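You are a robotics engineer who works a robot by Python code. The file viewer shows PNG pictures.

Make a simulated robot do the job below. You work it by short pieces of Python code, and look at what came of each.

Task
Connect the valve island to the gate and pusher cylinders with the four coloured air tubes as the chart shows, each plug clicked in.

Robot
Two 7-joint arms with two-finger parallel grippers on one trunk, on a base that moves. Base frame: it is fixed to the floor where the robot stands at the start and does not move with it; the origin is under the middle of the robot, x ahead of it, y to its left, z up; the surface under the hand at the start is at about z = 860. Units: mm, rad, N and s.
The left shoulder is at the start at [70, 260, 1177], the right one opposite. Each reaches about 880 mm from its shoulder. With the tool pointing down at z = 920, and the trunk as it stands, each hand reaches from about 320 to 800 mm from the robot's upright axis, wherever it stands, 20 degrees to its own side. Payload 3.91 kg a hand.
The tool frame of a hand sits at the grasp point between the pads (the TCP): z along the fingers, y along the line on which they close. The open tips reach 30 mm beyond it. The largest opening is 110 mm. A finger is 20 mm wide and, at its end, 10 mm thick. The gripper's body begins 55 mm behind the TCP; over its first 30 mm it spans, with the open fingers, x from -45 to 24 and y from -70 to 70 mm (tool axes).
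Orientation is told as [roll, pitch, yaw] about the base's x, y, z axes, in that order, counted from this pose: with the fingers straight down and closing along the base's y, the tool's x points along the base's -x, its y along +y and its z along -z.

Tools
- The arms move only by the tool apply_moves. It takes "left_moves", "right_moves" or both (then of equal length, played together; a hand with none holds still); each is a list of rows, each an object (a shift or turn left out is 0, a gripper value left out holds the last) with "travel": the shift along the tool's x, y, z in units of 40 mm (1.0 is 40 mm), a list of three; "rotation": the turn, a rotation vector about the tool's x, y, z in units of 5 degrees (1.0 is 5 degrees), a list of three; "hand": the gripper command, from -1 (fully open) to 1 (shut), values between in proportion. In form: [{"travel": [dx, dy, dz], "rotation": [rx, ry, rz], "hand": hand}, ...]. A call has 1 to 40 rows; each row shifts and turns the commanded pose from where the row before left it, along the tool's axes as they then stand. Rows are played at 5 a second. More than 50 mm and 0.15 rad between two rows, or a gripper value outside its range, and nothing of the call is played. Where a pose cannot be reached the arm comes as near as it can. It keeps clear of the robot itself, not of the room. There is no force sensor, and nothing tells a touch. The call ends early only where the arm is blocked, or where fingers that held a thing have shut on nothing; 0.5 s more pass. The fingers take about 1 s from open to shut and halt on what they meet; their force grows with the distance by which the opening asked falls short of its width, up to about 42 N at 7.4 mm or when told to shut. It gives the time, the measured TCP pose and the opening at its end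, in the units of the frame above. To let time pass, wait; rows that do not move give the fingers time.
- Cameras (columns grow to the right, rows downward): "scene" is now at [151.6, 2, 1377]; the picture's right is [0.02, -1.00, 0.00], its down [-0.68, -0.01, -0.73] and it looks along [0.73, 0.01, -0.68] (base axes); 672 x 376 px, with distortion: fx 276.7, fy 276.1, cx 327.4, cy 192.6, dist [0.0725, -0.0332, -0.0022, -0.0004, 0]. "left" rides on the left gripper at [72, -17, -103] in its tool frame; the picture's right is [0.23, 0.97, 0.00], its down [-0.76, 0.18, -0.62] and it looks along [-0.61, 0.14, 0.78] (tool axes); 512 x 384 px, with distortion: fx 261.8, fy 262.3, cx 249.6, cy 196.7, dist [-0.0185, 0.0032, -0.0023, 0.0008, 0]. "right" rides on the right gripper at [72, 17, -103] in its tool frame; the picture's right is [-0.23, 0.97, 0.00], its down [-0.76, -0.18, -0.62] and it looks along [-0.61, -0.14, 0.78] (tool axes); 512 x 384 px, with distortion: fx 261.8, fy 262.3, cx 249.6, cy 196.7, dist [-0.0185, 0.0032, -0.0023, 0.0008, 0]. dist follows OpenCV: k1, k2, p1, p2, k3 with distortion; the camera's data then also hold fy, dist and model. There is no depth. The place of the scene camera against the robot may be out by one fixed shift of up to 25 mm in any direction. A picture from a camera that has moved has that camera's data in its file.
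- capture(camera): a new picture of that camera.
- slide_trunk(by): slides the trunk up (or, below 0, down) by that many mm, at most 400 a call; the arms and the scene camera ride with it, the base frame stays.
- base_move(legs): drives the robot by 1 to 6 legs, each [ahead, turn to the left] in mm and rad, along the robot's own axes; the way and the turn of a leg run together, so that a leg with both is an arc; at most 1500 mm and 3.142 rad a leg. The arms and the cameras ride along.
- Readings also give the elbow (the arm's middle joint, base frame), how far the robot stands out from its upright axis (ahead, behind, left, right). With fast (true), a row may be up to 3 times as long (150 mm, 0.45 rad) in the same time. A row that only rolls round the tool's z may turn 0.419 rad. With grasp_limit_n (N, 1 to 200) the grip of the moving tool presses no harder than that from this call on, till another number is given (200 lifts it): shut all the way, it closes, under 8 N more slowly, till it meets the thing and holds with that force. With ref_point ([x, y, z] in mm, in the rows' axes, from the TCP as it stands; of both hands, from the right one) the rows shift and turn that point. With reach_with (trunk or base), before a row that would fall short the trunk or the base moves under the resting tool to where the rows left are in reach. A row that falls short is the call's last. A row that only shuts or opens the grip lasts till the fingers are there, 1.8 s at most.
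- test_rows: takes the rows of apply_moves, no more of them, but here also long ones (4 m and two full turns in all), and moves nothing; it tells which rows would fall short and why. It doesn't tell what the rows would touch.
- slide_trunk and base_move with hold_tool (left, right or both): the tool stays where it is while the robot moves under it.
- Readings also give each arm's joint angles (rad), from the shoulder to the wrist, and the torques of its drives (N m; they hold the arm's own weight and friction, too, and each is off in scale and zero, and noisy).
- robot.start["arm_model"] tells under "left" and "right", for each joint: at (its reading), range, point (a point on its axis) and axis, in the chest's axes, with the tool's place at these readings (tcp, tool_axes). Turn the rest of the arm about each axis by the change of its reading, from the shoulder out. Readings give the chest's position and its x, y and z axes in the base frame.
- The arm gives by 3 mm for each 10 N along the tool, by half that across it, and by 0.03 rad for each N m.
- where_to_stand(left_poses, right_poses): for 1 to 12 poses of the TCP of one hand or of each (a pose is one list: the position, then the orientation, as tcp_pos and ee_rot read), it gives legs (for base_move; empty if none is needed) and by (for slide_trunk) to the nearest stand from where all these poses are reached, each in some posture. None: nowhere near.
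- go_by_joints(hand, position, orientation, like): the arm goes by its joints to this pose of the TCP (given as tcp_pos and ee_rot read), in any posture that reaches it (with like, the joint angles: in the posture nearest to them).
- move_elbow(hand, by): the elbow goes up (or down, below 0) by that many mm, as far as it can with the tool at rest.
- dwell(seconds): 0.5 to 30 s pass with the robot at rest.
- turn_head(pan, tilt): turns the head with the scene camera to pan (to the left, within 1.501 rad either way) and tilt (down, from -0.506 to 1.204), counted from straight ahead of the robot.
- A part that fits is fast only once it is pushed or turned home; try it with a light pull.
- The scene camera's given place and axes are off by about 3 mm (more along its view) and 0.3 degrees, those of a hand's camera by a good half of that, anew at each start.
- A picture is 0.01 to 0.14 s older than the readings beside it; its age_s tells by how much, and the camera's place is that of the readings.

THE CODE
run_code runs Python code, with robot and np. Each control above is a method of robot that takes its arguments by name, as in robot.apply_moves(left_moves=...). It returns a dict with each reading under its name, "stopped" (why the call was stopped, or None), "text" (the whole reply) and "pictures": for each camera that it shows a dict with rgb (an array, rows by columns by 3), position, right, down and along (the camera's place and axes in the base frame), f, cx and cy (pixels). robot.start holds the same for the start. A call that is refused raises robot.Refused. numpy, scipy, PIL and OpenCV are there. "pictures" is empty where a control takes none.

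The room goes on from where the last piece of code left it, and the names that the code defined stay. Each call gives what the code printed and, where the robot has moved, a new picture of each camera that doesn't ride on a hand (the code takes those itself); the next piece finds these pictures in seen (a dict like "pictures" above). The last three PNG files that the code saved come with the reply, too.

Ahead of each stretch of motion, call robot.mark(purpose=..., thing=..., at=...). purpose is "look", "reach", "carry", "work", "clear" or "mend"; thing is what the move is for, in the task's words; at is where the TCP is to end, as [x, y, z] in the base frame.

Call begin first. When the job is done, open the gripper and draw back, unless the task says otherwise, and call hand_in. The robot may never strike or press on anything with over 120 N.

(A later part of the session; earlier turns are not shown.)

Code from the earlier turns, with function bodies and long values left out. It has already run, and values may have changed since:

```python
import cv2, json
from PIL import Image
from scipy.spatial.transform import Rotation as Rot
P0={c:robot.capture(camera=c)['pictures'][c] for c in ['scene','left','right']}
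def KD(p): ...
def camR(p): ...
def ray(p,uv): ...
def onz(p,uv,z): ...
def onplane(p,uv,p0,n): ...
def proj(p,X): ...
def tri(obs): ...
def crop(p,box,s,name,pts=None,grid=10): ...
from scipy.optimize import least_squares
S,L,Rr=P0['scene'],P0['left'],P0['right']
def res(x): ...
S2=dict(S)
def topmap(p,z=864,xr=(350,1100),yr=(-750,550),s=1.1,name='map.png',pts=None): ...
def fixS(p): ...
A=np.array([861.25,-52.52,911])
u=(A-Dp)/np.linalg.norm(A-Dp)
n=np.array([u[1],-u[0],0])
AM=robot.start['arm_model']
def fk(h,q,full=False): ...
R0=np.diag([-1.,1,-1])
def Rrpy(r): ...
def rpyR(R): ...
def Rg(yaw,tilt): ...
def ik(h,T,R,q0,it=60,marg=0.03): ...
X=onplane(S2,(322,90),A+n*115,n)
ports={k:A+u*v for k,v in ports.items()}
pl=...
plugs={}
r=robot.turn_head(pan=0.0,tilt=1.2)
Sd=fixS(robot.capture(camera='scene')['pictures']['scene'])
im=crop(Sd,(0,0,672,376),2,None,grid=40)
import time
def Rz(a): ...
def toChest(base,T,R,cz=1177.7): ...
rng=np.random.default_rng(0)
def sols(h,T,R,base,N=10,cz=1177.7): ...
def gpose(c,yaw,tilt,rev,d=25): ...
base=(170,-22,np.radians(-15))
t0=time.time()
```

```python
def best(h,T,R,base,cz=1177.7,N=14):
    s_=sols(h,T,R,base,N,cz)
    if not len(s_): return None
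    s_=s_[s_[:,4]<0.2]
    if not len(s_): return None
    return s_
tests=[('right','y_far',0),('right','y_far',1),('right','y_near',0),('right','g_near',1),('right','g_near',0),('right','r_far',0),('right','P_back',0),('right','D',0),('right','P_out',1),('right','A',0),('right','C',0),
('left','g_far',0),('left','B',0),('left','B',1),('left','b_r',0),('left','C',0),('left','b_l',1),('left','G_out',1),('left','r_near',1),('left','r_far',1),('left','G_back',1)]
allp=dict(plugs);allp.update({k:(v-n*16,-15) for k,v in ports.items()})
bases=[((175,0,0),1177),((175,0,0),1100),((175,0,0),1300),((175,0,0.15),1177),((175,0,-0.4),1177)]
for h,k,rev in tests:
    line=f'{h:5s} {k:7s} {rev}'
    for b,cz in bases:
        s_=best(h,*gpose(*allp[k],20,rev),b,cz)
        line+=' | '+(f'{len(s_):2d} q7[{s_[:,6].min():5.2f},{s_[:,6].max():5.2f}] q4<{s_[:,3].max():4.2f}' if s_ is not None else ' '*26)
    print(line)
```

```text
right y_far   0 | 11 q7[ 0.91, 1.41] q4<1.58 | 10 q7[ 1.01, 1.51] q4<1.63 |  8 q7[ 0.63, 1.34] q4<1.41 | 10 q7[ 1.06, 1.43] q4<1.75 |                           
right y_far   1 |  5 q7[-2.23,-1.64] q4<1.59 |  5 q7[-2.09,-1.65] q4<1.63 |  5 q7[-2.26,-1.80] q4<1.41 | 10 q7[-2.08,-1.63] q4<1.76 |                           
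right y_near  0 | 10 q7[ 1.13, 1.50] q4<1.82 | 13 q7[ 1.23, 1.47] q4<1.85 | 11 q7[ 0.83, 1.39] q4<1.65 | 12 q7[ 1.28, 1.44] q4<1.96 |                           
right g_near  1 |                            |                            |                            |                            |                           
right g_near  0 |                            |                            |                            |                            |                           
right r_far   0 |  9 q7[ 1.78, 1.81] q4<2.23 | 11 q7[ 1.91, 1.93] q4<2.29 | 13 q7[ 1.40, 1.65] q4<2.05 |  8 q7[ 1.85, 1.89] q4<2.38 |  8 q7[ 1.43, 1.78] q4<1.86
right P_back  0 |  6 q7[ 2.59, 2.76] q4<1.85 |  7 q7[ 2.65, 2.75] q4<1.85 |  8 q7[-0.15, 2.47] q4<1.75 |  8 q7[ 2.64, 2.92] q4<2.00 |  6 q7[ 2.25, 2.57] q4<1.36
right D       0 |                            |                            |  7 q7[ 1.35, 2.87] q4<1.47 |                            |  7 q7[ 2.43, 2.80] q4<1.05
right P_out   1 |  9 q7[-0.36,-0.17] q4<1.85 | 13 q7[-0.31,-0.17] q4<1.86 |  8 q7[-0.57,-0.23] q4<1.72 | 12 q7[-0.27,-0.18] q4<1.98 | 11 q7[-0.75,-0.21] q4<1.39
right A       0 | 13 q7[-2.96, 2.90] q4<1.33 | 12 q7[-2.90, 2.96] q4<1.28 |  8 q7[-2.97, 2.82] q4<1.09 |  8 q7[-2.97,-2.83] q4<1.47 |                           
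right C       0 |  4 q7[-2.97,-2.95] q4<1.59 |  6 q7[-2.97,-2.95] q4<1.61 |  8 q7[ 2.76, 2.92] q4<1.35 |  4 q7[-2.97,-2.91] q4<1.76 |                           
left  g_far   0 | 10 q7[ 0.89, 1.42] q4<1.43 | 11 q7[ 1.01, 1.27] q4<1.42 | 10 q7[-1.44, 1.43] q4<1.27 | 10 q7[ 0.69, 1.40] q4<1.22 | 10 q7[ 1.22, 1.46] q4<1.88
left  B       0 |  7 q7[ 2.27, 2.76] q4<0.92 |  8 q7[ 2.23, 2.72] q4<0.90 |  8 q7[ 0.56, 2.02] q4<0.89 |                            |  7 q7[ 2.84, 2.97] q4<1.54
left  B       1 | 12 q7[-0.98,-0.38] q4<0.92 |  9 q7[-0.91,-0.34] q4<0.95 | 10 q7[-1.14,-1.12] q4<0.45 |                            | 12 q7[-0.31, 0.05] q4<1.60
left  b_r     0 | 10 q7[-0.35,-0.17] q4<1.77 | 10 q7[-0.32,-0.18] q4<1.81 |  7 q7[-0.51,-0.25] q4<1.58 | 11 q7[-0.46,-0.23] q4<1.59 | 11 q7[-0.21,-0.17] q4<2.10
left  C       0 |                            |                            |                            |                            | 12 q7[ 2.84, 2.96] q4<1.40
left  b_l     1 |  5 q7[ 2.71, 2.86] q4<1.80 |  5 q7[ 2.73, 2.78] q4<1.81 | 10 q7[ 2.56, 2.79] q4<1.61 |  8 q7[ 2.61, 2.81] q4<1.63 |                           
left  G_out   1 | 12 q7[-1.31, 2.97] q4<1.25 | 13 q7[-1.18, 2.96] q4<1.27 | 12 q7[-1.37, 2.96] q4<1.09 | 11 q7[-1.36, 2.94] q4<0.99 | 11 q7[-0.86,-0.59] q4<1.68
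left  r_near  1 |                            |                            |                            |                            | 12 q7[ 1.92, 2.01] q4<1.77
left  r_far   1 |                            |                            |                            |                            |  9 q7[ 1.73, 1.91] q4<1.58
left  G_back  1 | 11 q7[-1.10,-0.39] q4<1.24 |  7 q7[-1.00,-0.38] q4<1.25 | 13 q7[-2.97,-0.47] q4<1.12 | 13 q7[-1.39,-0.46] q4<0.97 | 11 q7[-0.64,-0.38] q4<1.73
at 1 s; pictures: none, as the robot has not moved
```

```python
from scipy.interpolate import PchipInterpolator
ST={'r':r};YAW={'left':0.,'right':0.}
def upd(r): ST['r']=r;return r
def pose(h):
    r=ST['r'];e=np.array(r[h+'_ee_rot'],float);e[2]+=2*np.pi*np.round((YAW[h]-e[2])/(2*np.pi))
    return np.r_[np.array(r[h+'_tcp_pos'],float),e]
def TR(h):
    p=pose(h);return p[:3],Rrpy(p[3:])
def hv(w): return float(np.clip(1-2*w/110,-1,1))
def mkpath(p0,wps,vmax=42,wmax=0.14,N=None,ease=True):
    P=np.array([p0]+[np.array(w,float) for w in wps])
    def cost(P):
        d=np.linalg.norm(np.diff(P[:,:3],axis=0),axis=1)/vmax
        R=Rot.from_euler('xyz',P[:,3:]);a=(R[:-1].inv()*R[1:]).magnitude()/wmax
        return np.r_[0,np.cumsum(np.maximum(np.maximum(d,a),1e-9))]
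    c=cost(P);f=PchipInterpolator(c,P);ts=np.linspace(0,c[-1],600);cc=cost(f(ts))
    tot=cc[-1]
    if N is None: N=max(1,int(np.ceil(tot+(1.1 if ease else 0))))
    w=np.ones(N)
    if ease and N>2: w[0]=.5;w[-1]=.4
    s=np.r_[0,np.cumsum(w)]/w.sum()*tot
    return f(np.interp(s,cc,ts))
def torows(Q,grip=None):
    rows=[]
    for i in range(1,len(Q)):
        Ra=Rrpy(Q[i-1,3:]);Rb=Rrpy(Q[i,3:])
        row={'travel':[float(v) for v in Ra.T@(Q[i,:3]-Q[i-1,:3])/40],'rotation':[float(v) for v in Rot.from_matrix(Ra.T@Rb).as_rotvec()/np.radians(5)]}
        if grip is not None: row['hand']=hv(grip)
        rows.append(row)
    return rows
def show(h):
    r=ST['r'];p=pose(h);print(f"t={r['time']} {h} pos",p[:3],'rpy',np.degrees(p[3:]),'w',r[h+'_grip_width'],'q',np.array(r[h+'_joint angles']),'stopped',r['stopped'])
def go(h,wps,grip=None,test=False,vmax=42,wmax=0.14,N=None,**kw):
    Q=mkpath(pose(h),wps,vmax,wmax,N);rows=torows(Q,grip)
    if test:
        if len(rows)>40: rows=torows(mkpath(pose(h),wps,vmax,wmax,40))
        t=robot.test_rows(**{h+'_moves':rows});print(len(Q)-1,'rows:',t['text']);return t
    for i in range(0,len(rows),40):
        r=upd(robot.apply_moves(**{h+'_moves':rows[i:i+40]},**kw));YAW[h]=Q[min(i+40,len(rows)),5]
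        if r['stopped']: print(r['text']);break
    show(h);return r
def rel(h,dv,N=1,grip=None,**kw):
    T,R=TR(h);row={'travel':[float(v) for v in R.T@np.array(dv,float)/40/N]}
    if grip is not None: row['hand']=hv(grip)
    r=upd(robot.apply_moves(**{h+'_moves':[row]*N},**kw));show(h);return r
DG=27.
def gp(c,yaw,tilt=30,d=None,rev=True):
    # TCP pose that has the point c at d mm beyond the TCP; yaw = the plug's heading (deg, unwrapped so that tool yaw = yaw+180)
    e=np.radians([0,tilt,yaw+180]) if rev else np.radians([0,-tilt,yaw])
    return np.r_[np.array(c,float)-Rrpy(e)[:,2]*(DG if d is None else d),e]
SH=[]
def snap(c,tag=''):
    p=robot.capture(camera=c)['pictures'][c]
    if c=='scene': p=fixS(p)
    else: p=dict(p);p['T'],p['R']=TR(c);p['w']=ST['r'][c+'_grip_width']
    p['cam']=c;p['tag']=tag;SH.append(p);return p
for c in ['left','right']:
    P0[c]=dict(P0[c]);P0[c]['T'],P0[c]['R']=TR(c);P0[c]['cam']=c
tests=[('right','y_far',1),('right','y_near',1),('right','P_back',1),('right','D',1),('right','r_far',1),('right','A',1),('right','G_back',1),
('left','g_far',1),('left','g_near',1),('left','B',1),('left','P_out',1),('left','b_r',0),('left','C',0),('left','C',1),('left','b_l',1),('left','G_out',1),('left','r_near',1),('left','r_far',1),('left','G_back',1)]
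bases=[((175,0,0),1177),((175,0,0),1250),((175,0,-0.3),1177),((175,0,-0.5),1177),((175,0,-0.5),1250)]
for h,k,rev in tests:
    line=f'{h:5s} {k:7s} {rev}'
    for b,cz in bases:
        s_=best(h,*gpose(*allp[k],30,rev),b,cz)
        line+=' | '+(f'{len(s_):2d} q7[{s_[:,6].min():5.2f},{s_[:,6].max():5.2f}] q4<{s_[:,3].max():4.2f}' if s_ is not None else ' '*26)
    print(line)
go('right',[np.r_[540,-70,1070,np.radians([0,3,238])]],test=True)
print(robot.capture(camera='left').keys())
```

```text
right y_far   1 | 11 q7[-2.34,-1.68] q4<1.59 | 10 q7[-2.35,-1.78] q4<1.49 |  7 q7[-2.45,-1.86] q4<1.19 |                            |                           
right y_near  1 | 10 q7[-2.11,-1.68] q4<1.82 |  8 q7[-2.25,-1.83] q4<1.72 |  8 q7[-2.20,-1.72] q4<1.49 |                            |                           
right P_back  1 | 13 q7[-0.51,-0.35] q4<1.98 | 11 q7[-0.58, 2.97] q4<1.93 | 13 q7[-0.76,-0.32] q4<1.69 | 10 q7[-0.94,-0.33] q4<1.46 | 12 q7[-1.06,-0.40] q4<1.38
right D       1 | 12 q7[-0.02, 0.22] q4<1.82 |  7 q7[-0.15, 0.04] q4<1.71 | 10 q7[-1.76, 0.13] q4<1.47 | 13 q7[-2.80,-0.15] q4<1.24 | 14 q7[-0.88,-0.25] q4<1.04
right r_far   1 | 10 q7[-1.53,-1.49] q4<2.26 | 11 q7[-1.79,-1.62] q4<2.15 | 11 q7[-1.77,-1.45] q4<1.99 | 10 q7[-1.94,-1.43] q4<1.79 |  7 q7[-2.10,-1.59] q4<1.69
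right A       1 | 11 q7[-0.10, 0.35] q4<1.39 | 13 q7[-1.10, 0.31] q4<1.30 |                            |                            |                           
right G_back  1 |                            |                            |                            |                            |                           
left  g_far   1 | 11 q7[-2.28,-1.63] q4<1.47 |  6 q7[-2.44,-1.70] q4<1.36 | 10 q7[-2.10,-1.73] q4<1.80 |  8 q7[-2.02,-1.81] q4<1.96 |  9 q7[-2.20,-1.88] q4<1.87
left  g_near  1 |  6 q7[-2.21,-1.68] q4<1.66 | 12 q7[-2.41,-1.92] q4<1.55 |  9 q7[-2.03,-1.77] q4<1.96 | 10 q7[-1.95,-1.81] q4<2.12 |  8 q7[-2.15,-1.94] q4<2.02
left  B       1 | 11 q7[-0.84,-0.30] q4<1.15 | 11 q7[-1.42,-0.18] q4<1.11 | 11 q7[-0.32, 0.11] q4<1.62 | 12 q7[-0.07, 0.17] q4<1.84 | 12 q7[-0.21, 0.14] q4<1.77
left  P_out   1 |                            |                            |                            | 10 q7[-1.03, 0.20] q4<1.06 | 10 q7[-0.43, 0.12] q4<0.94
left  b_r     0 |  9 q7[-0.51,-0.35] q4<1.57 | 11 q7[-0.58,-0.32] q4<1.49 |  9 q7[-0.36,-0.07] q4<1.92 |  9 q7[-0.36,-0.07] q4<2.04 |  9 q7[-0.43,-0.27] q4<1.92
left  C       0 | 12 q7[ 1.94, 2.57] q4<0.88 | 13 q7[ 0.87, 2.40] q4<1.03 | 13 q7[-2.97, 2.94] q4<1.51 |  6 q7[-2.97, 0.73] q4<1.77 | 12 q7[-2.96, 2.97] q4<1.67
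left  C       1 | 11 q7[-0.89,-0.57] q4<0.88 | 11 q7[-1.81,-0.74] q4<0.93 | 10 q7[-1.84, 0.15] q4<1.50 | 12 q7[-0.04, 0.25] q4<1.74 |  9 q7[-0.17, 0.18] q4<1.66
left  b_l     1 |  5 q7[ 2.55, 2.57] q4<1.54 |  7 q7[ 2.49, 2.70] q4<1.51 |  6 q7[ 2.67, 2.70] q4<1.86 |                            |  8 q7[ 2.58, 2.60] q4<1.84
left  G_out   1 | 12 q7[-1.09, 2.96] q4<1.42 | 10 q7[-1.68, 2.96] q4<1.34 | 14 q7[-0.93, 2.97] q4<1.76 | 13 q7[-0.82,-0.63] q4<1.90 | 13 q7[-1.05, 2.95] q4<1.85
left  r_near  1 |                            |                            |                            | 10 q7[ 1.97, 2.05] q4<1.75 |  7 q7[ 1.94, 1.96] q4<1.59
left  r_far   1 |                            |                            |                            |  8 q7[ 1.77, 1.87] q4<1.53 |  7 q7[ 1.74, 1.82] q4<1.39
left  G_back  1 | 11 q7[-1.12,-0.34] q4<1.42 | 11 q7[-1.45, 2.97] q4<1.37 | 11 q7[-0.69,-0.34] q4<1.77 | 10 q7[-0.54,-0.25] q4<1.97 | 13 q7[-0.74,-0.36] q4<1.90
31 rows: every row is in reach
dict_keys(['stopped', 'text', 'taken', 'pictures'])
at 1 s; pictures: scene
```

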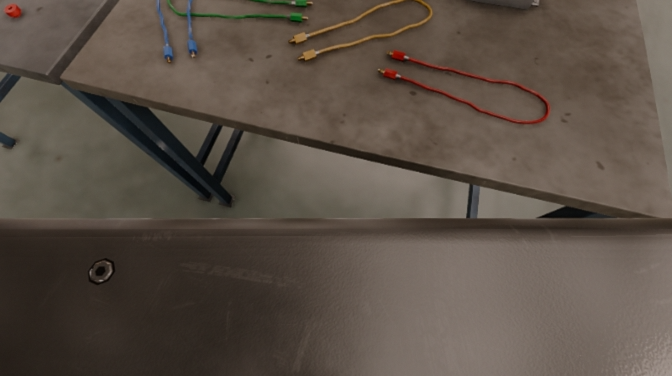

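```python
robot.mark(purpose='reach',thing='yellow air tube, far plug',at=[540,-70,1070])
go('right',[np.r_[540,-70,1070,np.radians([0,3,238])]],grip=46)
upd(robot.turn_head(pan=-0.05,tilt=0.78))
p=snap('right','way1');crop(p,(0,0,512,384),2,'a.png',grid=40)
s1=snap('scene');crop(s1,(0,0,672,376),2,'b.png',grid=40);print(p['position'],ST['r']['text'])
```

```text
t=8.0 right pos [ 540.3  -70.8 1069.4] rpy [  0.11   3.04 238.25] w 45.6 q [ 2.29  0.07 -2.25  1.64 -0.85  0.64 -1.  ] stopped None
[ 589.2  -23.5 1178.2] time: 9.3
left_tcp_pos: [560.9, 294.0, 1201.0]
left_ee_rot: [0.0, 0.001, -0.002]
left_grip_width: 110.0
left_joint angles: [2.428, 0.361, -2.309, 1.34, -1.459, 0.84, 2.292]
left_joint torques: [24.1, 1.32, 6.99, -2.83, 0.27, -0.36, 0.07]
left_elbow: [324.8, 370.2, 1440.6]
right_tcp_pos: [540.2, -70.9, 1069.5]
right_ee_rot: [0.001, 0.054, -2.127]
right_grip_width: 45.6
right_joint angles: [2.286, 0.073, -2.246, 1.641, -0.855, 0.642, -1.004]
right_joint torques: [19.87, 2.88, 4.97, -4.81, 0.09, -0.12, -0.04]
right_elbow: [369.2, -263.7, 1410.6]
trunk travel left (down, up): [-687.0, 253.0]
robot x, y, heading: [3.0, 0.9, -0.004]
stands out: [616.0, 284.0, 456.0, 335.0]
chest position: [1.2, 0.1, 1179.4]
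chest axes: [[1.0, 0.0, -0.0002], [0.0, 1.0, -0.0001], [0.0002, 0.0001, 1.0]]
head pan, tilt: [-0.052, 0.782]
at 9 s; pictures: scene, a.png, b.png
```

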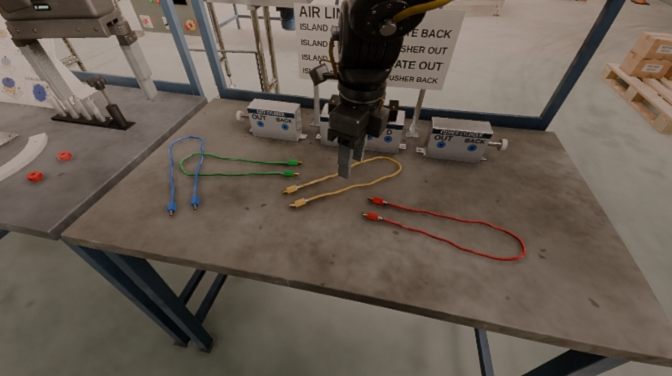

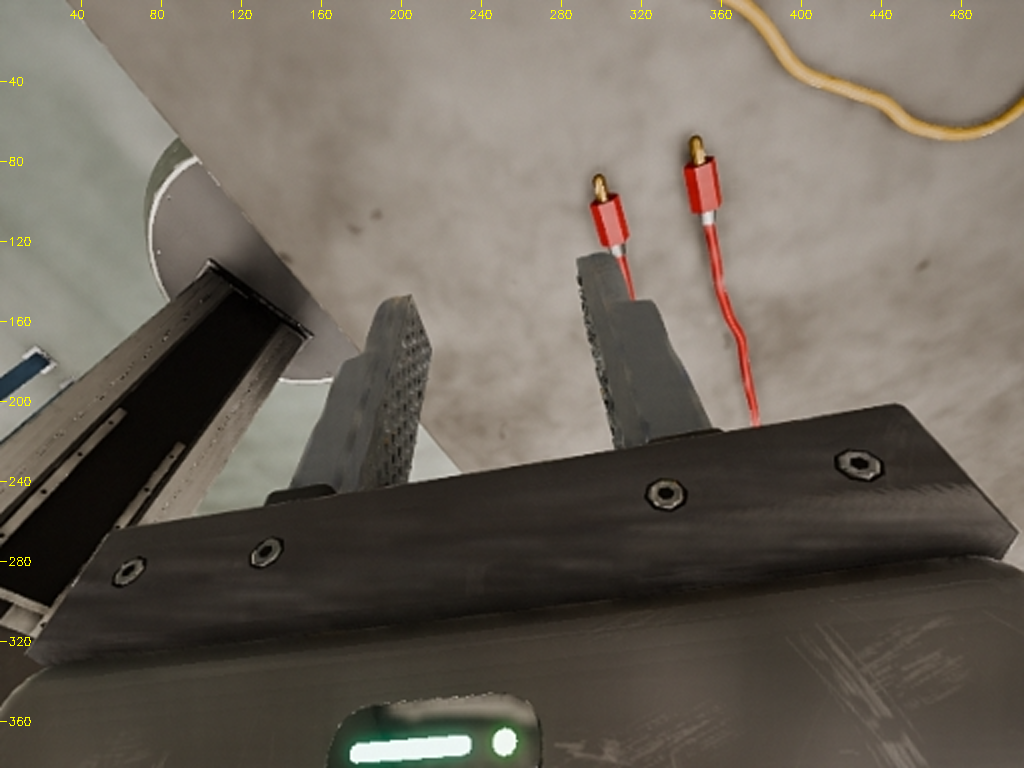

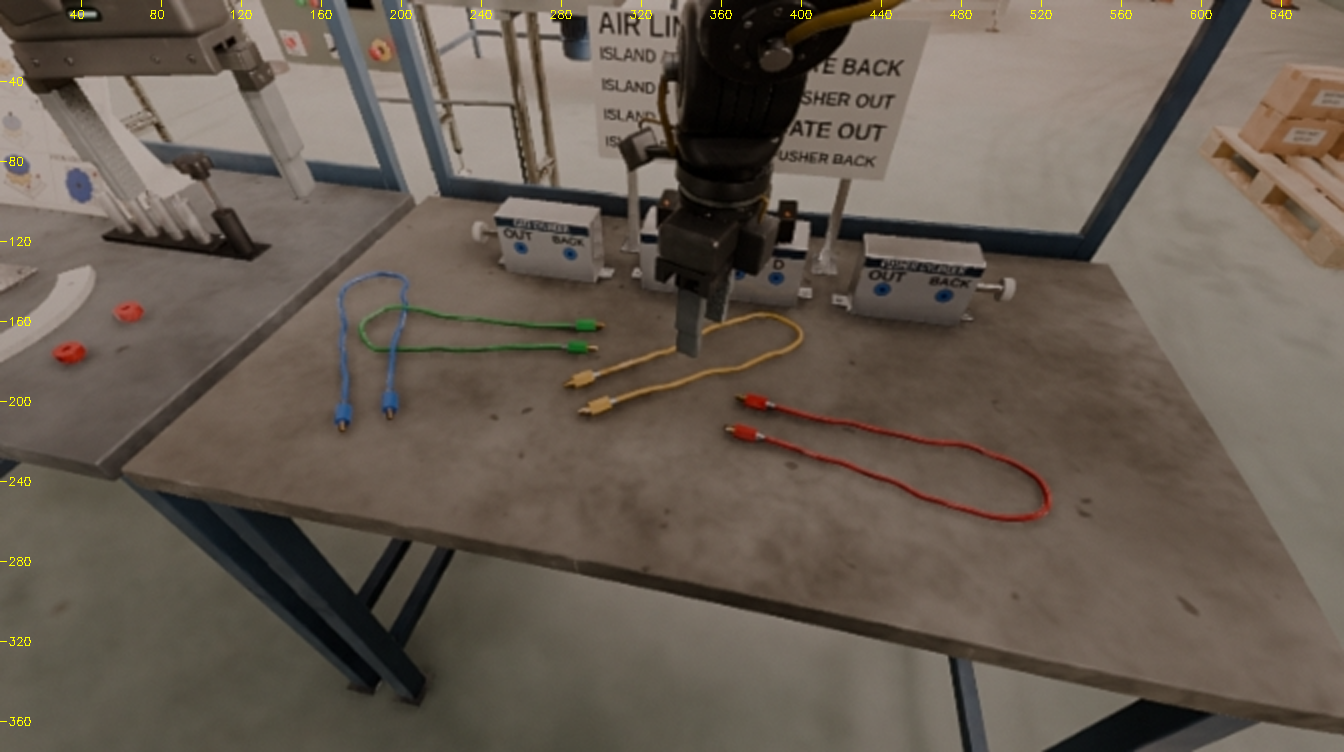

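```python
for z in [200,300,400]:
    print(z,onz(p,(107,130),z),onz(p,(156,166),z),[np.linalg.norm(onz(p,uv,z)[:2]).round() for uv in [(97,80),(76,115),(150,190)]])
for x in [-80,-40,0,40]:
    print(x,[onplane(p,uv,[x,0,0],[1,0,0]) for uv in [(0,293),(22,305),(0,318),(14,326)]])
im=crop(p,(0,200,130,384),5,None,grid=20);Image.fromarray(np.clip(im*1.8,0,255).astype(np.uint8)).save('a.png')
print(tri([(p,(351,92)),(Rr,(292.7,45.6))]))
```

```text
200 [-84.54 110.48 200.  ] [ -83.29 -116.17  200.  ] [np.float64(232.0), np.float64(252.0), np.float64(266.0)]
300 [-15.66  96.78 300.  ] [ -14.55 -106.7   300.  ] [np.float64(230.0), np.float64(203.0), np.float64(197.0)]
400 [ 53.21  83.09 400.  ] [ 54.2  -97.22 400.  ] [np.float64(242.0), np.float64(176.0), np.float64(144.0)]
-80 [array([-80.  ,  10.06, 881.87]), array([-80.  , -34.92, 887.12]), array([-80.  , -18.4 , 921.89]), array([-80.  , -46.42, 926.29])]
-40 [array([-40.  ,   8.05, 899.59]), array([-40.  , -34.24, 904.52]), array([-40.  , -18.71, 937.21]), array([-40.  , -45.05, 941.35])]
0 [array([  0.  ,   6.05, 917.3 ]), array([  0.  , -33.56, 921.92]), array([  0.  , -19.01, 952.53]), array([  0.  , -43.68, 956.41])]
40 [array([ 40.  ,   4.04, 935.01]), array([ 40.  , -32.88, 939.32]), array([ 40.  , -19.32, 967.85]), array([ 40.  , -42.31, 971.46])]
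(array([ 613.93, -154.96,  870.24]), [0.3089373150546559, 0.30893731505458194])
at 9 s; pictures: a.png
```

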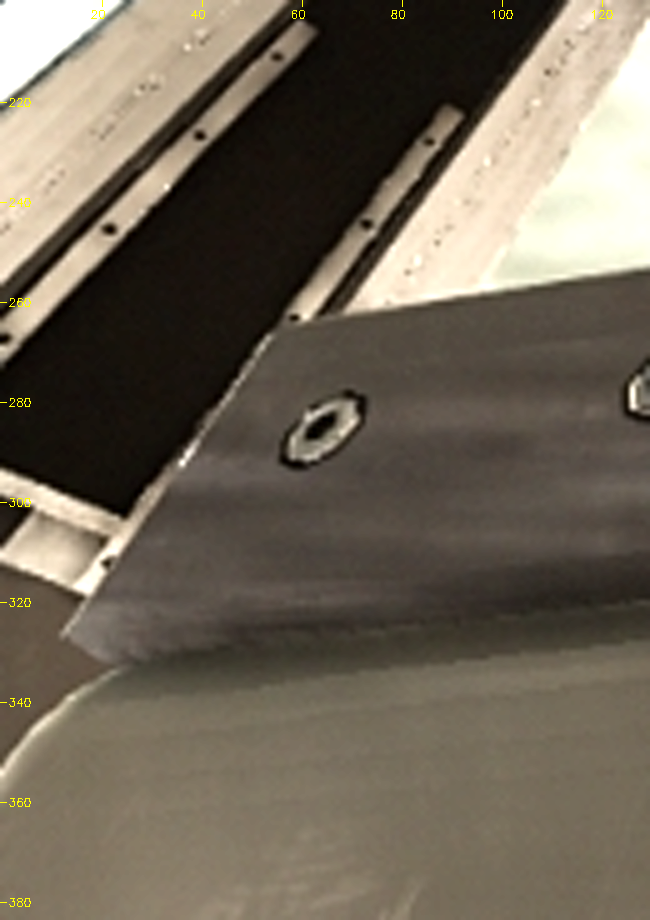

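```python
tests=[('right','y_far',1),('right','y_near',1),('right','P_back',1),('right','D',1),('right','g_near',1),('right','P_out',1),('right','r_far',1),('right','r_near',1),('right','A',1),('right','G_back',1),
('left','g_far',1),('left','g_near',1),('left','B',1),('left','P_out',1),('left','b_r',0),('left','C',0),('left','C',1),('left','b_l',1),('left','G_out',1),('left','r_near',1),('left','r_far',1),('left','G_back',1)]
bases=[((230,0,0),1177),((260,0,0),1177),((290,0,0),1177),((260,-20,-0.15),1177),((260,-35,-0.26),1177)]
for h,k,rev in tests:
    line=f'{h:5s} {k:7s} {rev}'
    for b,cz in bases:
        s_=best(h,*gpose(*allp[k],30,rev),b,cz)
        line+=' | '+(f'{len(s_):2d} q7[{s_[:,6].min():5.2f},{s_[:,6].max():5.2f}] q4<{s_[:,3].max():4.2f}' if s_ is not None else ' '*26)
    print(line)
```

```text
right y_far   1 |  8 q7[-2.02,-1.63] q4<1.79 |  9 q7[-2.03,-1.68] q4<1.89 |  8 q7[-1.93,-1.69] q4<1.98 |  8 q7[-2.18,-1.59] q4<1.70 |  8 q7[-2.23,-1.66] q4<1.55
right y_near  1 | 12 q7[-1.95,-1.63] q4<2.00 | 11 q7[-1.84,-1.61] q4<2.09 |  8 q7[-1.73,-1.58] q4<2.18 |  8 q7[-1.98,-1.56] q4<1.92 |  9 q7[-2.08,-1.57] q4<1.79
right P_back  1 | 12 q7[-0.35,-0.22] q4<2.18 | 13 q7[-0.27,-0.25] q4<2.28 | 13 q7[-0.26,-0.19] q4<2.38 |  9 q7[-0.25,-0.16] q4<2.18 | 13 q7[-0.27,-0.16] q4<2.09
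right D       1 | 10 q7[ 0.24, 0.37] q4<2.03 | 13 q7[ 0.39, 0.47] q4<2.14 | 10 q7[ 0.55, 0.57] q4<2.25 | 10 q7[ 0.26, 0.44] q4<1.98 | 12 q7[ 0.14, 0.43] q4<1.85
right g_near  1 |                            |                            |                            |                            |                           
right P_out   1 | 13 q7[-0.05,-0.02] q4<2.18 |  7 q7[ 0.07, 0.07] q4<2.29 | 11 q7[ 0.14, 0.19] q4<2.41 | 10 q7[ 0.02, 0.10] q4<2.16 | 12 q7[-0.04, 0.11] q4<2.06
right r_far   1 | 10 q7[-1.47,-1.34] q4<2.47 |                            |                            |  6 q7[-1.40,-1.30] q4<2.42 | 11 q7[-1.37,-1.36] q4<2.30
right r_near  1 |                            |                            |                            |                            |  8 q7[-1.23,-1.13] q4<2.46
right A       1 | 11 q7[ 0.20, 0.53] q4<1.64 | 11 q7[ 0.36, 0.63] q4<1.75 | 10 q7[ 0.50, 0.63] q4<1.84 | 11 q7[ 0.15, 0.42] q4<1.50 |                           
right G_back  1 |                            |  2 q7[-1.67,-1.67] q4<1.22 |  2 q7[-1.93,-1.69] q4<1.38 |                            |                           
left  g_far   1 |  8 q7[-1.97,-1.61] q4<1.71 |  9 q7[-1.98,-1.60] q4<1.83 |  9 q7[-1.93,-1.60] q4<1.94 | 10 q7[-1.92,-1.69] q4<1.98 |  8 q7[-1.91,-1.75] q4<2.09
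left  g_near  1 |  8 q7[-2.03,-1.66] q4<1.88 | 10 q7[-1.94,-1.65] q4<1.99 | 11 q7[-1.84,-1.66] q4<2.09 | 11 q7[-1.87,-1.73] q4<2.14 | 12 q7[-1.84,-1.79] q4<2.24
left  B       1 | 12 q7[-0.44, 0.06] q4<1.45 | 10 q7[-2.33, 0.13] q4<1.58 | 10 q7[-0.12, 0.20] q4<1.66 | 12 q7[-0.06, 0.31] q4<1.80 | 12 q7[ 0.11, 0.33] q4<1.95
left  P_out   1 |                            |                            |                            |                            |                           
left  b_r     0 | 11 q7[-0.33,-0.18] q4<1.84 | 10 q7[-0.23,-0.12] q4<1.96 | 12 q7[-0.15,-0.07] q4<2.07 | 12 q7[-0.23,-0.16] q4<2.07 |  8 q7[-0.26,-0.21] q4<2.14
left  C       0 |  8 q7[ 2.62, 2.84] q4<1.19 | 11 q7[ 0.60, 2.97] q4<1.48 |  1 q7[ 0.74, 0.74] q4<1.58 |  4 q7[-2.86, 1.01] q4<1.68 |  3 q7[-2.97,-2.74] q4<1.84
left  C       1 | 12 q7[-0.42,-0.18] q4<1.23 | 11 q7[-0.30,-0.08] q4<1.35 |  8 q7[-0.10, 0.01] q4<1.45 | 11 q7[-0.03, 0.34] q4<1.68 | 10 q7[ 0.13, 0.43] q4<1.85
left  b_l     1 |  5 q7[ 2.72, 2.78] q4<1.83 |  6 q7[ 2.80, 2.88] q4<1.97 | 10 q7[ 2.88, 2.93] q4<2.08 |  3 q7[ 2.79, 2.81] q4<2.06 |  4 q7[ 2.73, 2.76] q4<2.11
left  G_out   1 | 13 q7[-0.97, 2.97] q4<1.67 | 12 q7[-0.82, 2.97] q4<1.79 | 12 q7[-0.67, 2.97] q4<1.91 | 13 q7[-0.71,-0.46] q4<1.94 | 12 q7[-0.67,-0.51] q4<2.04
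left  r_near  1 |                            |                            |                            |                            |                           
left  r_far   1 |                            |                            |                            |                            |                           
left  G_back  1 | 13 q7[-0.75,-0.26] q4<1.67 | 10 q7[-0.55,-0.18] q4<1.79 | 13 q7[-0.43,-0.11] q4<1.91 | 10 q7[-0.44,-0.20] q4<1.97 | 13 q7[-0.37,-0.23] q4<2.09
at 9 s; pictures: none, as the robot has not moved
```

```python
robot.mark(purpose='reach',thing='yellow air tube, far plug',at=[755,-71,1069])
r=upd(robot.base_move(legs=[[215,0]]));print(r['text'])
p=snap('right','way2');crop(p,(0,0,512,384),2,'a.png',grid=40)
pl_=snap('left','way2');crop(pl_,(0,0,512,384),2,'b.png',grid=40)
s2=snap('scene')
```

```text
time: 11.1
left_tcp_pos: [778.3, 297.5, 1203.8]
left_ee_rot: [-0.001, -0.001, 0.006]
left_grip_width: 110.0
left_joint angles: [2.428, 0.361, -2.309, 1.34, -1.459, 0.84, 2.292]
left_joint torques: [22.98, 1.72, 7.55, -2.49, 0.31, -0.46, 0.36]
left_elbow: [540.0, 373.2, 1436.0]
right_tcp_pos: [757.3, -67.5, 1071.5]
right_ee_rot: [0.002, 0.057, -2.122]
right_grip_width: 45.6
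right_joint angles: [2.286, 0.073, -2.246, 1.641, -0.855, 0.642, -1.004]
right_joint torques: [20.09, 3.68, 4.59, -3.82, 0.08, -0.27, 0.08]
right_elbow: [592.1, -261.3, 1409.4]
trunk travel left (down, up): [-688.0, 252.0]
robot x, y, heading: [216.8, 0.1, 0.003]
stands out: [613.0, 284.0, 456.0, 335.0]
chest position: [215.8, -0.1, 1178.8]
chest axes: [[1.0, 0.0055, 0.0022], [-0.0055, 1.0, 0.0001], [-0.0022, -0.0001, 1.0]]
head pan, tilt: [-0.052, 0.782]
at 11 s; pictures: scene, a.png, b.png
```

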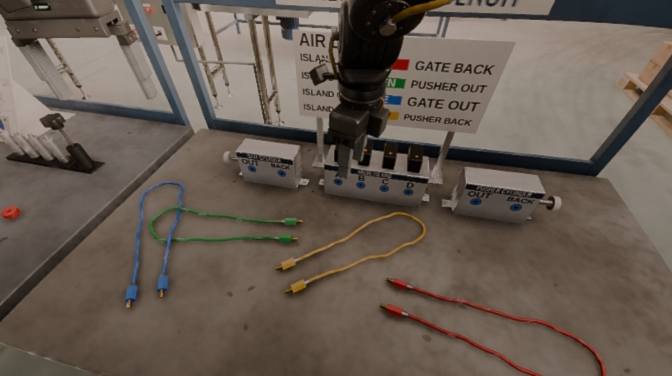

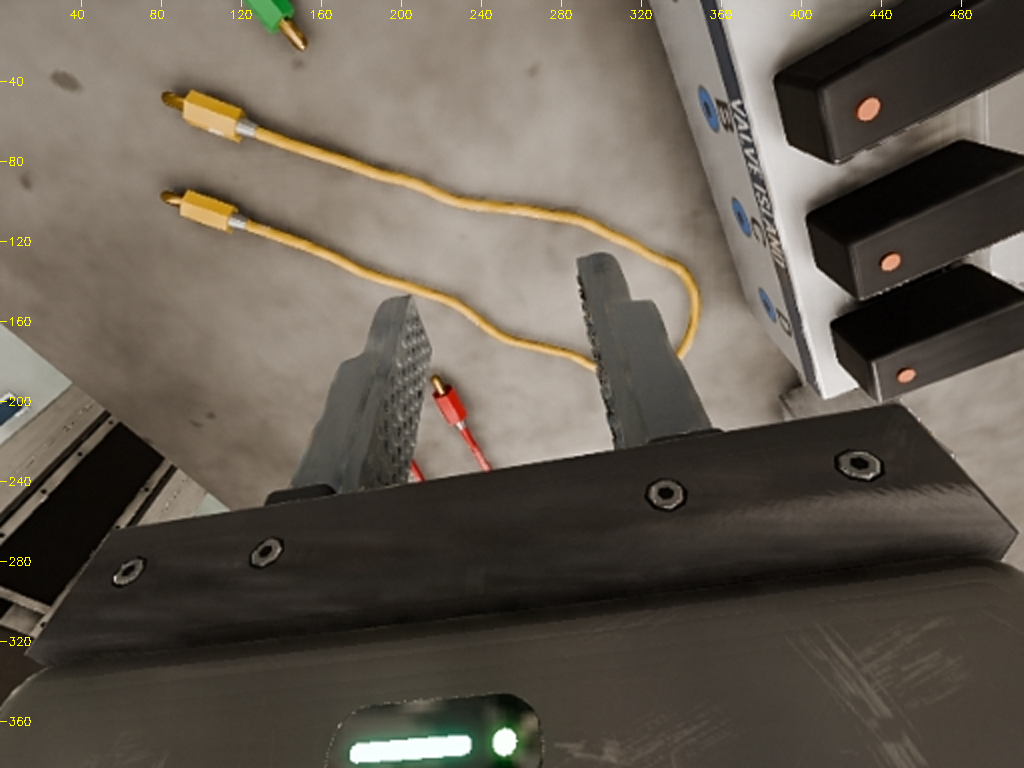

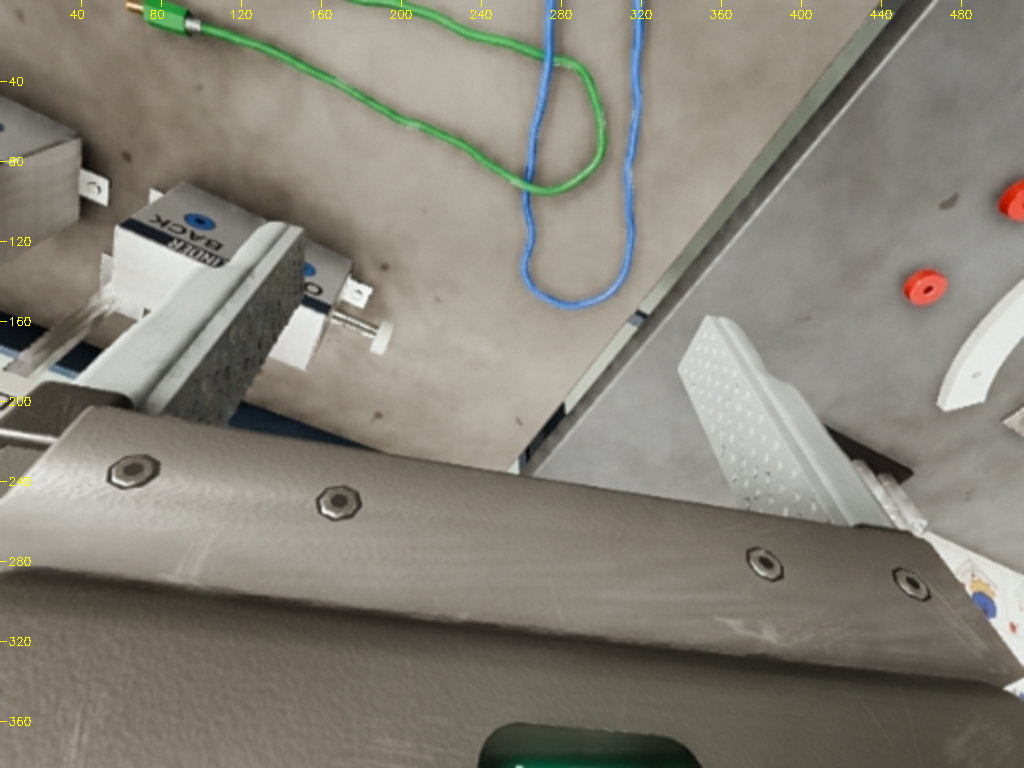

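```python
print(tri([(p,(106,57)),(Rr,(459.6,47.3)),(L,(95.3,87.1))]))
c=np.array([664.5,61.7,870.]);yaw=114.5
g=gp(c+[0,0,55],yaw);print(g)
t=go('right',[g,gp(c,yaw),gp(c+[10,-20,110],yaw-10),gp(ports['P_back']-n*90+[0,0,30],-15),gp(ports['P_back']-n*14,-15)],test=True)
print({k:v for k,v in t.items() if k!='pictures'})
if 'every row is in reach' in t['text']:
    robot.mark(purpose='reach',thing='yellow air tube, far plug',at=list(gp(c,yaw)[:3]))
    go('right',[g],grip=46)
    p=snap('right','pre_yfar');crop(p,(0,0,512,384),2,'a.png',grid=40,pts=proj(p,c))
```

```text
(array([665.87,  62.39, 867.73]), [1.8483645899674588, 0.7507067649947835, 1.9939483123382258])
[670.1   49.42 948.38   0.     0.52   5.14]
31 rows: every row is in reach
{'stopped': None, 'text': 'every row is in reach', 'every row is in reach': ''}
t=13.4 right pos [672.6  49.6 946.1] rpy [  0.    29.97 294.28] w 45.6 q [ 1.96  0.09 -2.2   1.78 -0.38  0.39 -1.73] stopped None
at 13 s; pictures: scene, a.png
```

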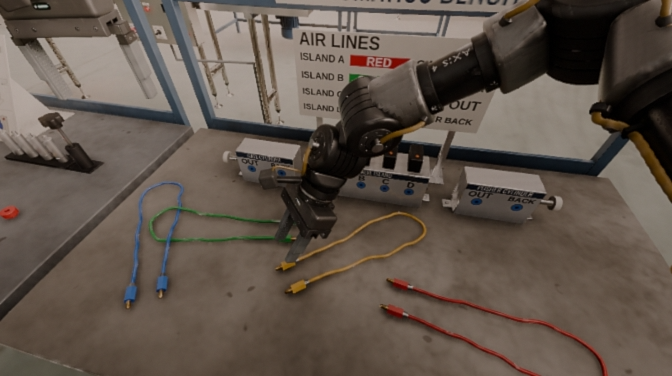

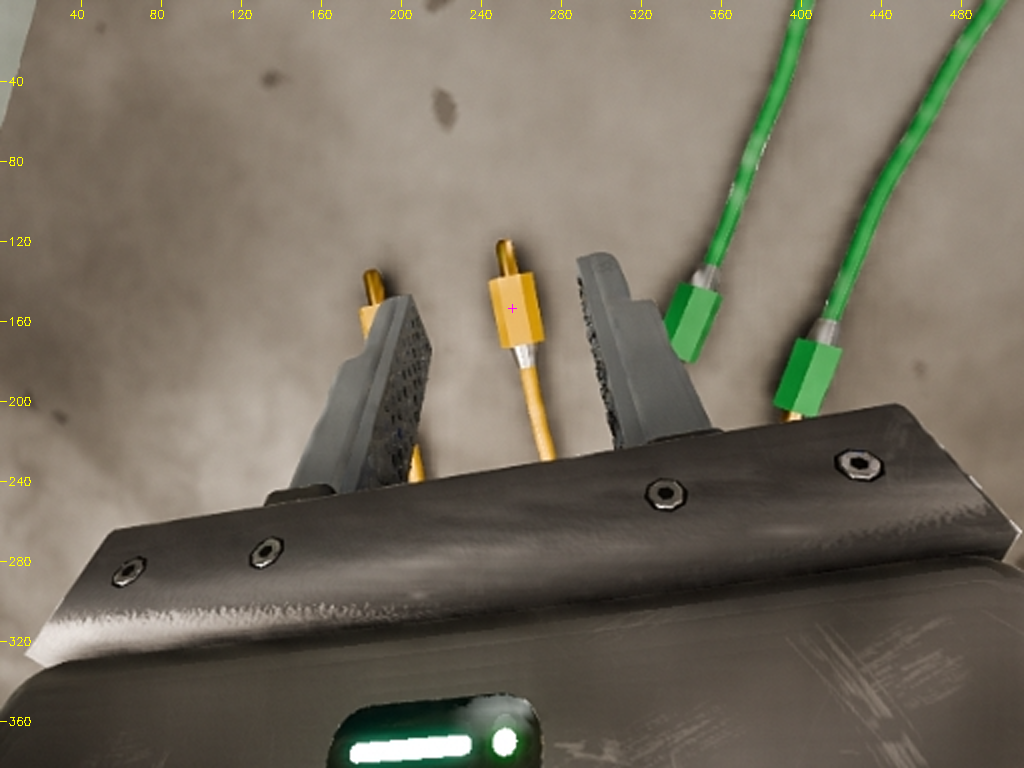

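```python
for q in [P0['right']]+[s for s in SH if s['cam']=='right']+[P0['left']]+[s for s in SH if s['cam']=='left']:
    print(q['cam'],q.get('tag'),q['R'].T@(q['position']-q['T']),np.degrees(Rot.from_matrix(q['R'].T@camR(q)).as_rotvec()))
print(ST['r']['text'])
crop(p,(170,105,330,205),8,'a.png',grid=10)
for i in range(3):
    q=robot.capture(camera='right')['pictures']['right'];print(q['position'],list(q['along']),np.abs(q['rgb'].astype(float)-p['rgb']).mean())
```

```text
right None [  71.8    16.59 -103.23] [-27.55 -34.36  98.76]
right way1 [  71.9    16.69 -104.96] [-27.47 -34.53  98.85]
right way2 [  73.37   17.15 -103.55] [-27.52 -34.48  98.7 ]
right pre_yfar [  72.3    16.17 -103.76] [-27.35 -34.73  98.63]
left None [  73.37  -17.85 -104.03] [-32.5  -25.83  73.59]
left way2 [  74.21  -18.86 -101.36] [-32.6  -25.76  73.73]
time: 13.4
left_tcp_pos: [778.3, 297.1, 1201.6]
left_ee_rot: [-0.001, 0.001, 0.006]
left_grip_width: 110.0
left_joint angles: [2.428, 0.36, -2.311, 1.337, -1.461, 0.841, 2.288]
left_joint torques: [23.21, 0.7, 7.5, -2.79, 0.25, -0.25, 0.28]
left_elbow: [539.4, 373.1, 1438.3]
right_tcp_pos: [672.6, 49.6, 946.1]
right_ee_rot: [0.0, 0.523, -1.147]
right_grip_width: 45.6
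right_joint angles: [1.958, 0.093, -2.203, 1.785, -0.384, 0.393, -1.731]
right_joint torques: [20.84, 2.09, 7.25, -1.74, 1.15, -0.1, 0.04]
right_elbow: [648.5, -266.9, 1303.3]
right joints allow a turn about the tool's z of: [5.061, -1.396]
trunk travel left (down, up): [-688.0, 252.0]
robot x, y, heading: [216.7, 0.1, 0.003]
stands out: [615.0, 284.0, 456.0, 341.0]
chest position: [219.1, 1.5, 1176.6]
chest axes: [[1.0, 0.0052, 0.0], [-0.0052, 1.0, -0.0002], [0.0, 0.0002, 1.0]]
head pan, tilt: [-0.052, 0.782]
[ 682.9   66.1 1072.1] [np.float64(-0.0748), np.float64(-0.1837), np.float64(-0.9801)] 2.0246344672309027
[ 682.9   66.1 1072.1] [np.float64(-0.0748), np.float64(-0.1837), np.float64(-0.9801)] 3.877076890733507
[ 682.9   66.1 1072.1] [np.float64(-0.0748), np.float64(-0.1837), np.float64(-0.9801)] 5.610963609483507
at 13 s; pictures: a.png
```

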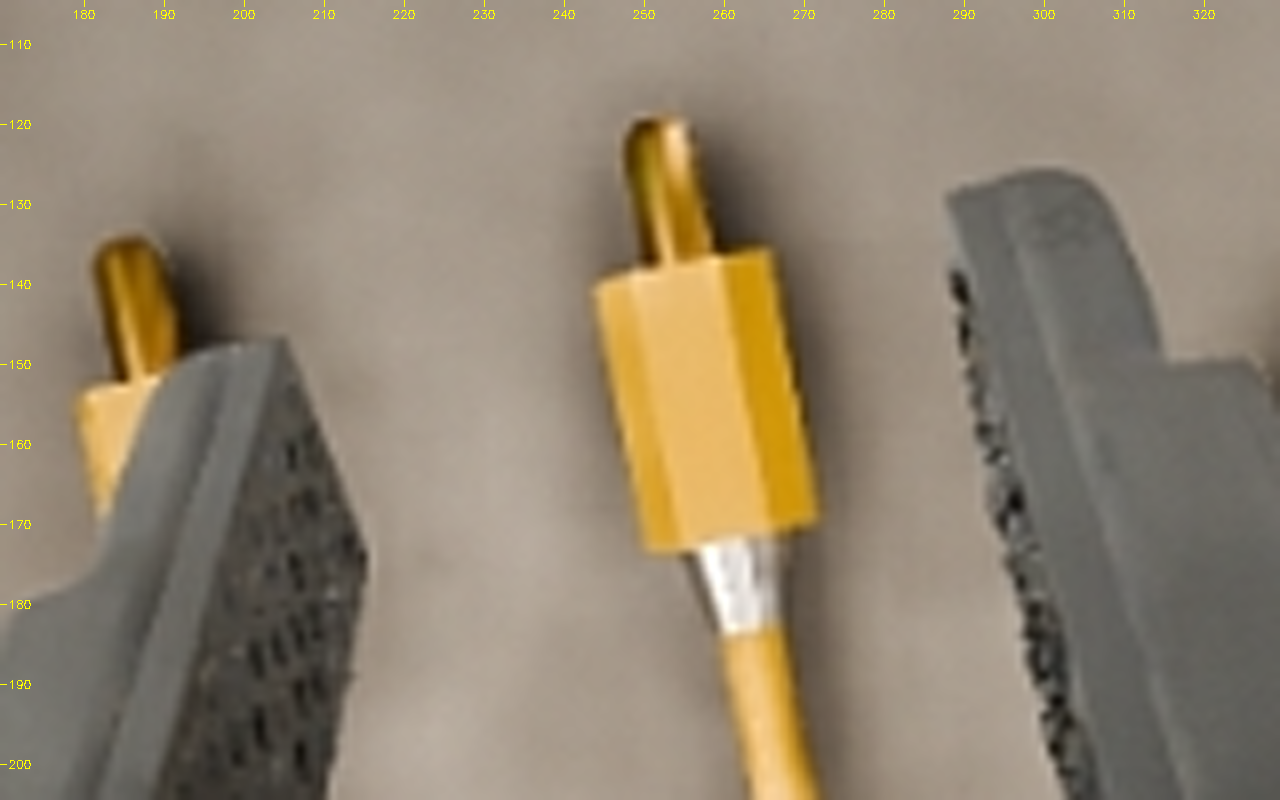

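```python
np.set_printoptions(precision=4)
q=robot.capture(camera='left')['pictures']['left'];print(q['position'],pl_['position'],q['along'],pl_['along'],q['right'],pl_['right'])
q=snap('scene');print(q['position'],s2['position'],q['along'],s2['along'],q['right'],s2['right'])
np.set_printoptions(precision=2)
# FK check
r=ST['r'];Rc=np.array(r['chest axes']).T
for h in ['left','right']:
    T,R=fk(h,r[h+'_joint angles']);print(h,Rc@T+[216.7,0.1,1177.7],np.degrees(rpyR(Rc@R)))
# finger corners
for uv in [(287.7,128.7),(205.3,146.7),(215.3,174)]:
    o,d=ray(p,uv);o=p['R'].T@(o-p['T']);d=p['R'].T@d;print(uv,o+d*(30-o[2])/d[2])
for uv in [(243.7,140.3),(266,135.6),(272,169.7),(250.2,173.4),(251.5,119),(263.4,183.3),(247.7,125),(256.7,124)]:
    print(uv,onz(p,uv,868))
```

```text
[ 706.2  281.2 1305.2] [ 704.1  278.3 1305.1] [ 0.6046  0.1459 -0.7831] [ 0.6071  0.1461 -0.781 ] [-0.2324  0.9727  0.0018] [-0.234   0.9723 -0.    ]
[ 361.7566   -3.0338 1369.0965] [ 359.1566   -3.3338 1370.2965] [ 0.7088 -0.0331 -0.7046] [ 0.7103 -0.0327 -0.7032] [-0.0465 -0.9989  0.0002] [-0.0462 -0.9989 -0.0002]
left [ 775.53  297.21 1202.07] [0.01 0.06 0.38]
right [669.98  48.39 946.65] [ -0.1   29.89 -65.76]
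(287.7, 128.7) [ 9.35 22.33 30.  ]
(205.3, 146.7) [  9.14 -24.77  30.  ]
(215.3, 174) [ -9.85 -24.9   30.  ]
(243.7, 140.3) [653.03  69.52 868.  ]
(266, 135.6) [668.96  76.67 868.  ]
(272, 169.7) [679.52  52.68 868.  ]
(250.2, 173.4) [663.64  45.95 868.  ]
(251.5, 119) [655.36  86.21 868.  ]
(263.4, 183.3) [675.51  40.84 868.  ]
(247.7, 125) [653.51  81.3  868.  ]
(256.7, 124) [660.07  83.48 868.  ]
at 13 s; pictures: none, as the robot has not moved
```

```python
ims=[crop(Rr,(335,100,375,160),10,None,grid=5),crop(Rr,(135,145,175,205),10,None,grid=5),crop(p,(278,115,318,175),10,None,grid=5),crop(p,(185,135,225,195),10,None,grid=5)]
Image.fromarray(np.hstack(ims)).save('a.png')
ims=[crop(L,(125,100,165,160),10,None,grid=5),crop(pl_,(330,145,370,205),10,None,grid=5)]
Image.fromarray(np.hstack(ims)).save('b.png')
```

```text
at 13 s; pictures: a.png, b.png
```

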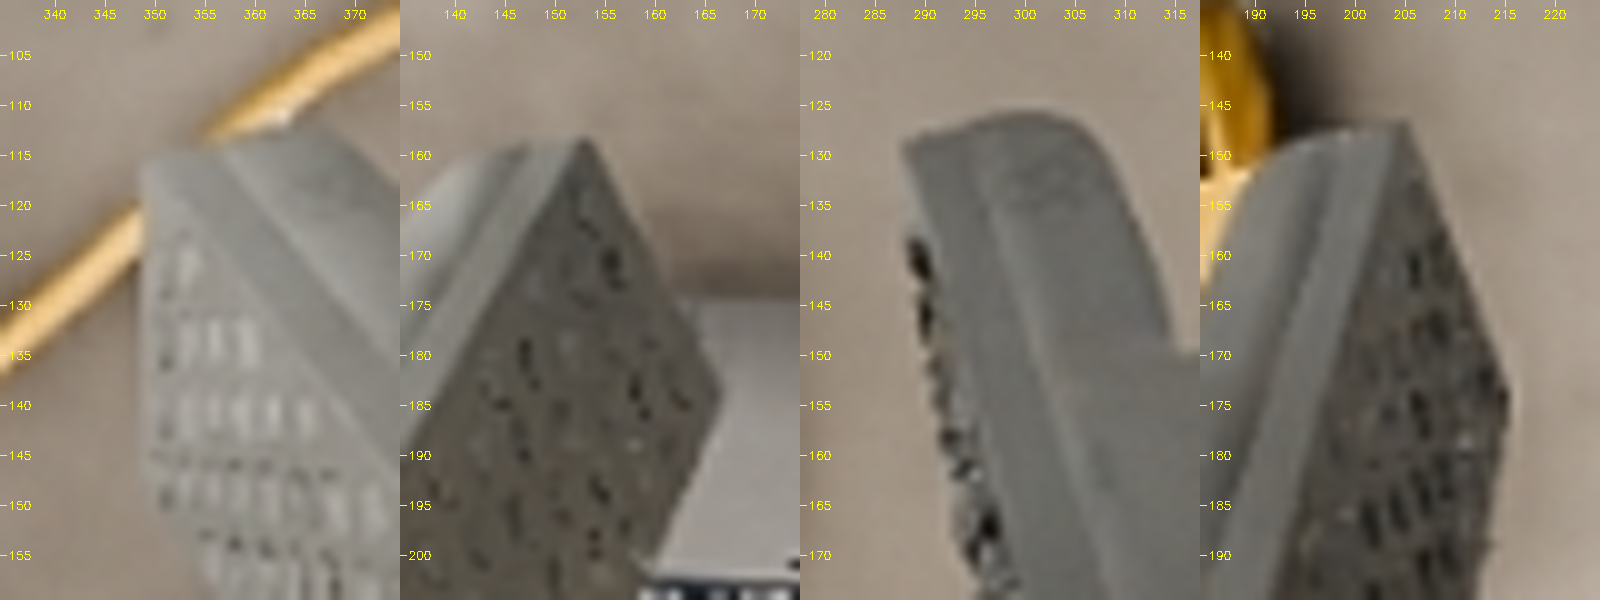

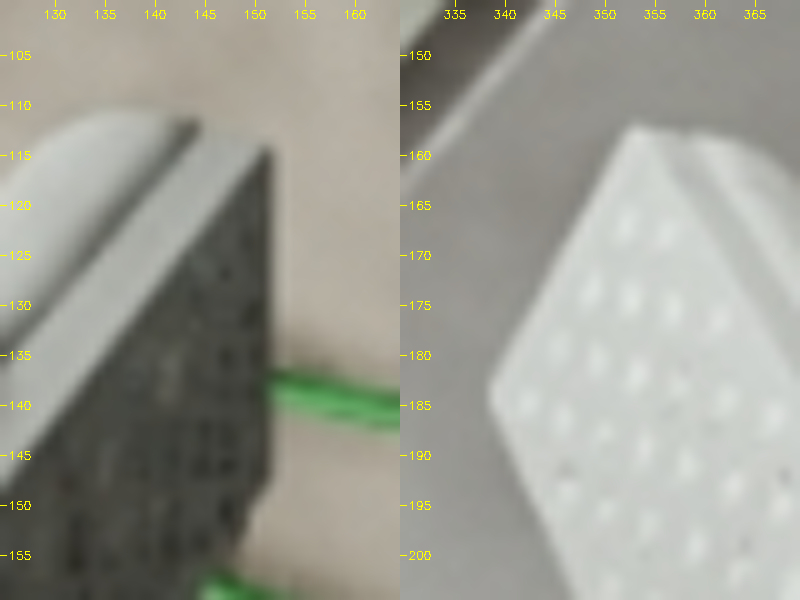

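```python
def meanmount(h):
    ss=[P0[h]]+[s for s in SH if s['cam']==h]
    return np.mean([q['R'].T@(q['position']-q['T']) for q in ss],0),Rot.from_matrix([q['R'].T@camR(q) for q in ss]).mean().as_matrix()
def mkcam(p,pos,R):
    q=dict(p);q['position']=np.array(pos);q['right'],q['down'],q['along']=R[:,0],R[:,1],R[:,2];return q
fo={'right':[(1,1,109.9,(348.2,115.3)),(-1,1,109.9,(348.6,147.5)),(1,-1,109.9,(153.2,158)),(-1,-1,109.9,(167,184)),(1,1,45.6,(287.4,128.7)),(1,-1,45.6,(205.2,146.4)),(-1,-1,45.6,(215.6,174.3))],
'left':[(1,-1,110,(151.8,113.9)),(-1,-1,110,(151.8,147.3)),(1,1,110,(352.5,156.9)),(-1,1,110,(338,183.7))]}
MNT={}
for h in fo:
    t0,Rm=meanmount(h)
    def f(x):
        cam=mkcam(P0[h],x[:3],Rm)
        return np.r_[np.concatenate([proj(cam,[sx*x[3],sy*(w/2+x[4]),30])-uv for sx,sy,w,uv in fo[h]]),(x[4]-(0 if h=='right' else dl))*(0.1 if h=='right' else 10)]
    s=least_squares(f,np.r_[t0,10,0]);print(h,t0,s.x,s.fun);dl=s.x[4]
    MNT[h]=(s.x[:3],Rm);print(Rm.T)
```

```text
right [  72.34   16.65 -103.88] [  72.29   16.87 -103.47    9.63    0.6 ] [ 0.22  0.22 -0.25  0.22 -0.08 -0.23 -0.12 -0.1   0.09 -0.06  0.06  0.03  0.04 -0.12  0.06]
[[-0.23  0.97 -0.  ]
 [-0.76 -0.18 -0.62]
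 [-0.61 -0.14  0.78]]
left [  73.79  -18.35 -102.69] [  69.57  -18.59 -100.1     9.64    0.6 ] [ 0.15 -0.38  0.03 -0.49 -0.02  0.46 -0.19  0.51 -0.  ]
[[ 0.23  0.97  0.  ]
 [-0.76  0.18 -0.62]
 [-0.61  0.14  0.78]]
at 13 s; pictures: none, as the robot has not moved
```

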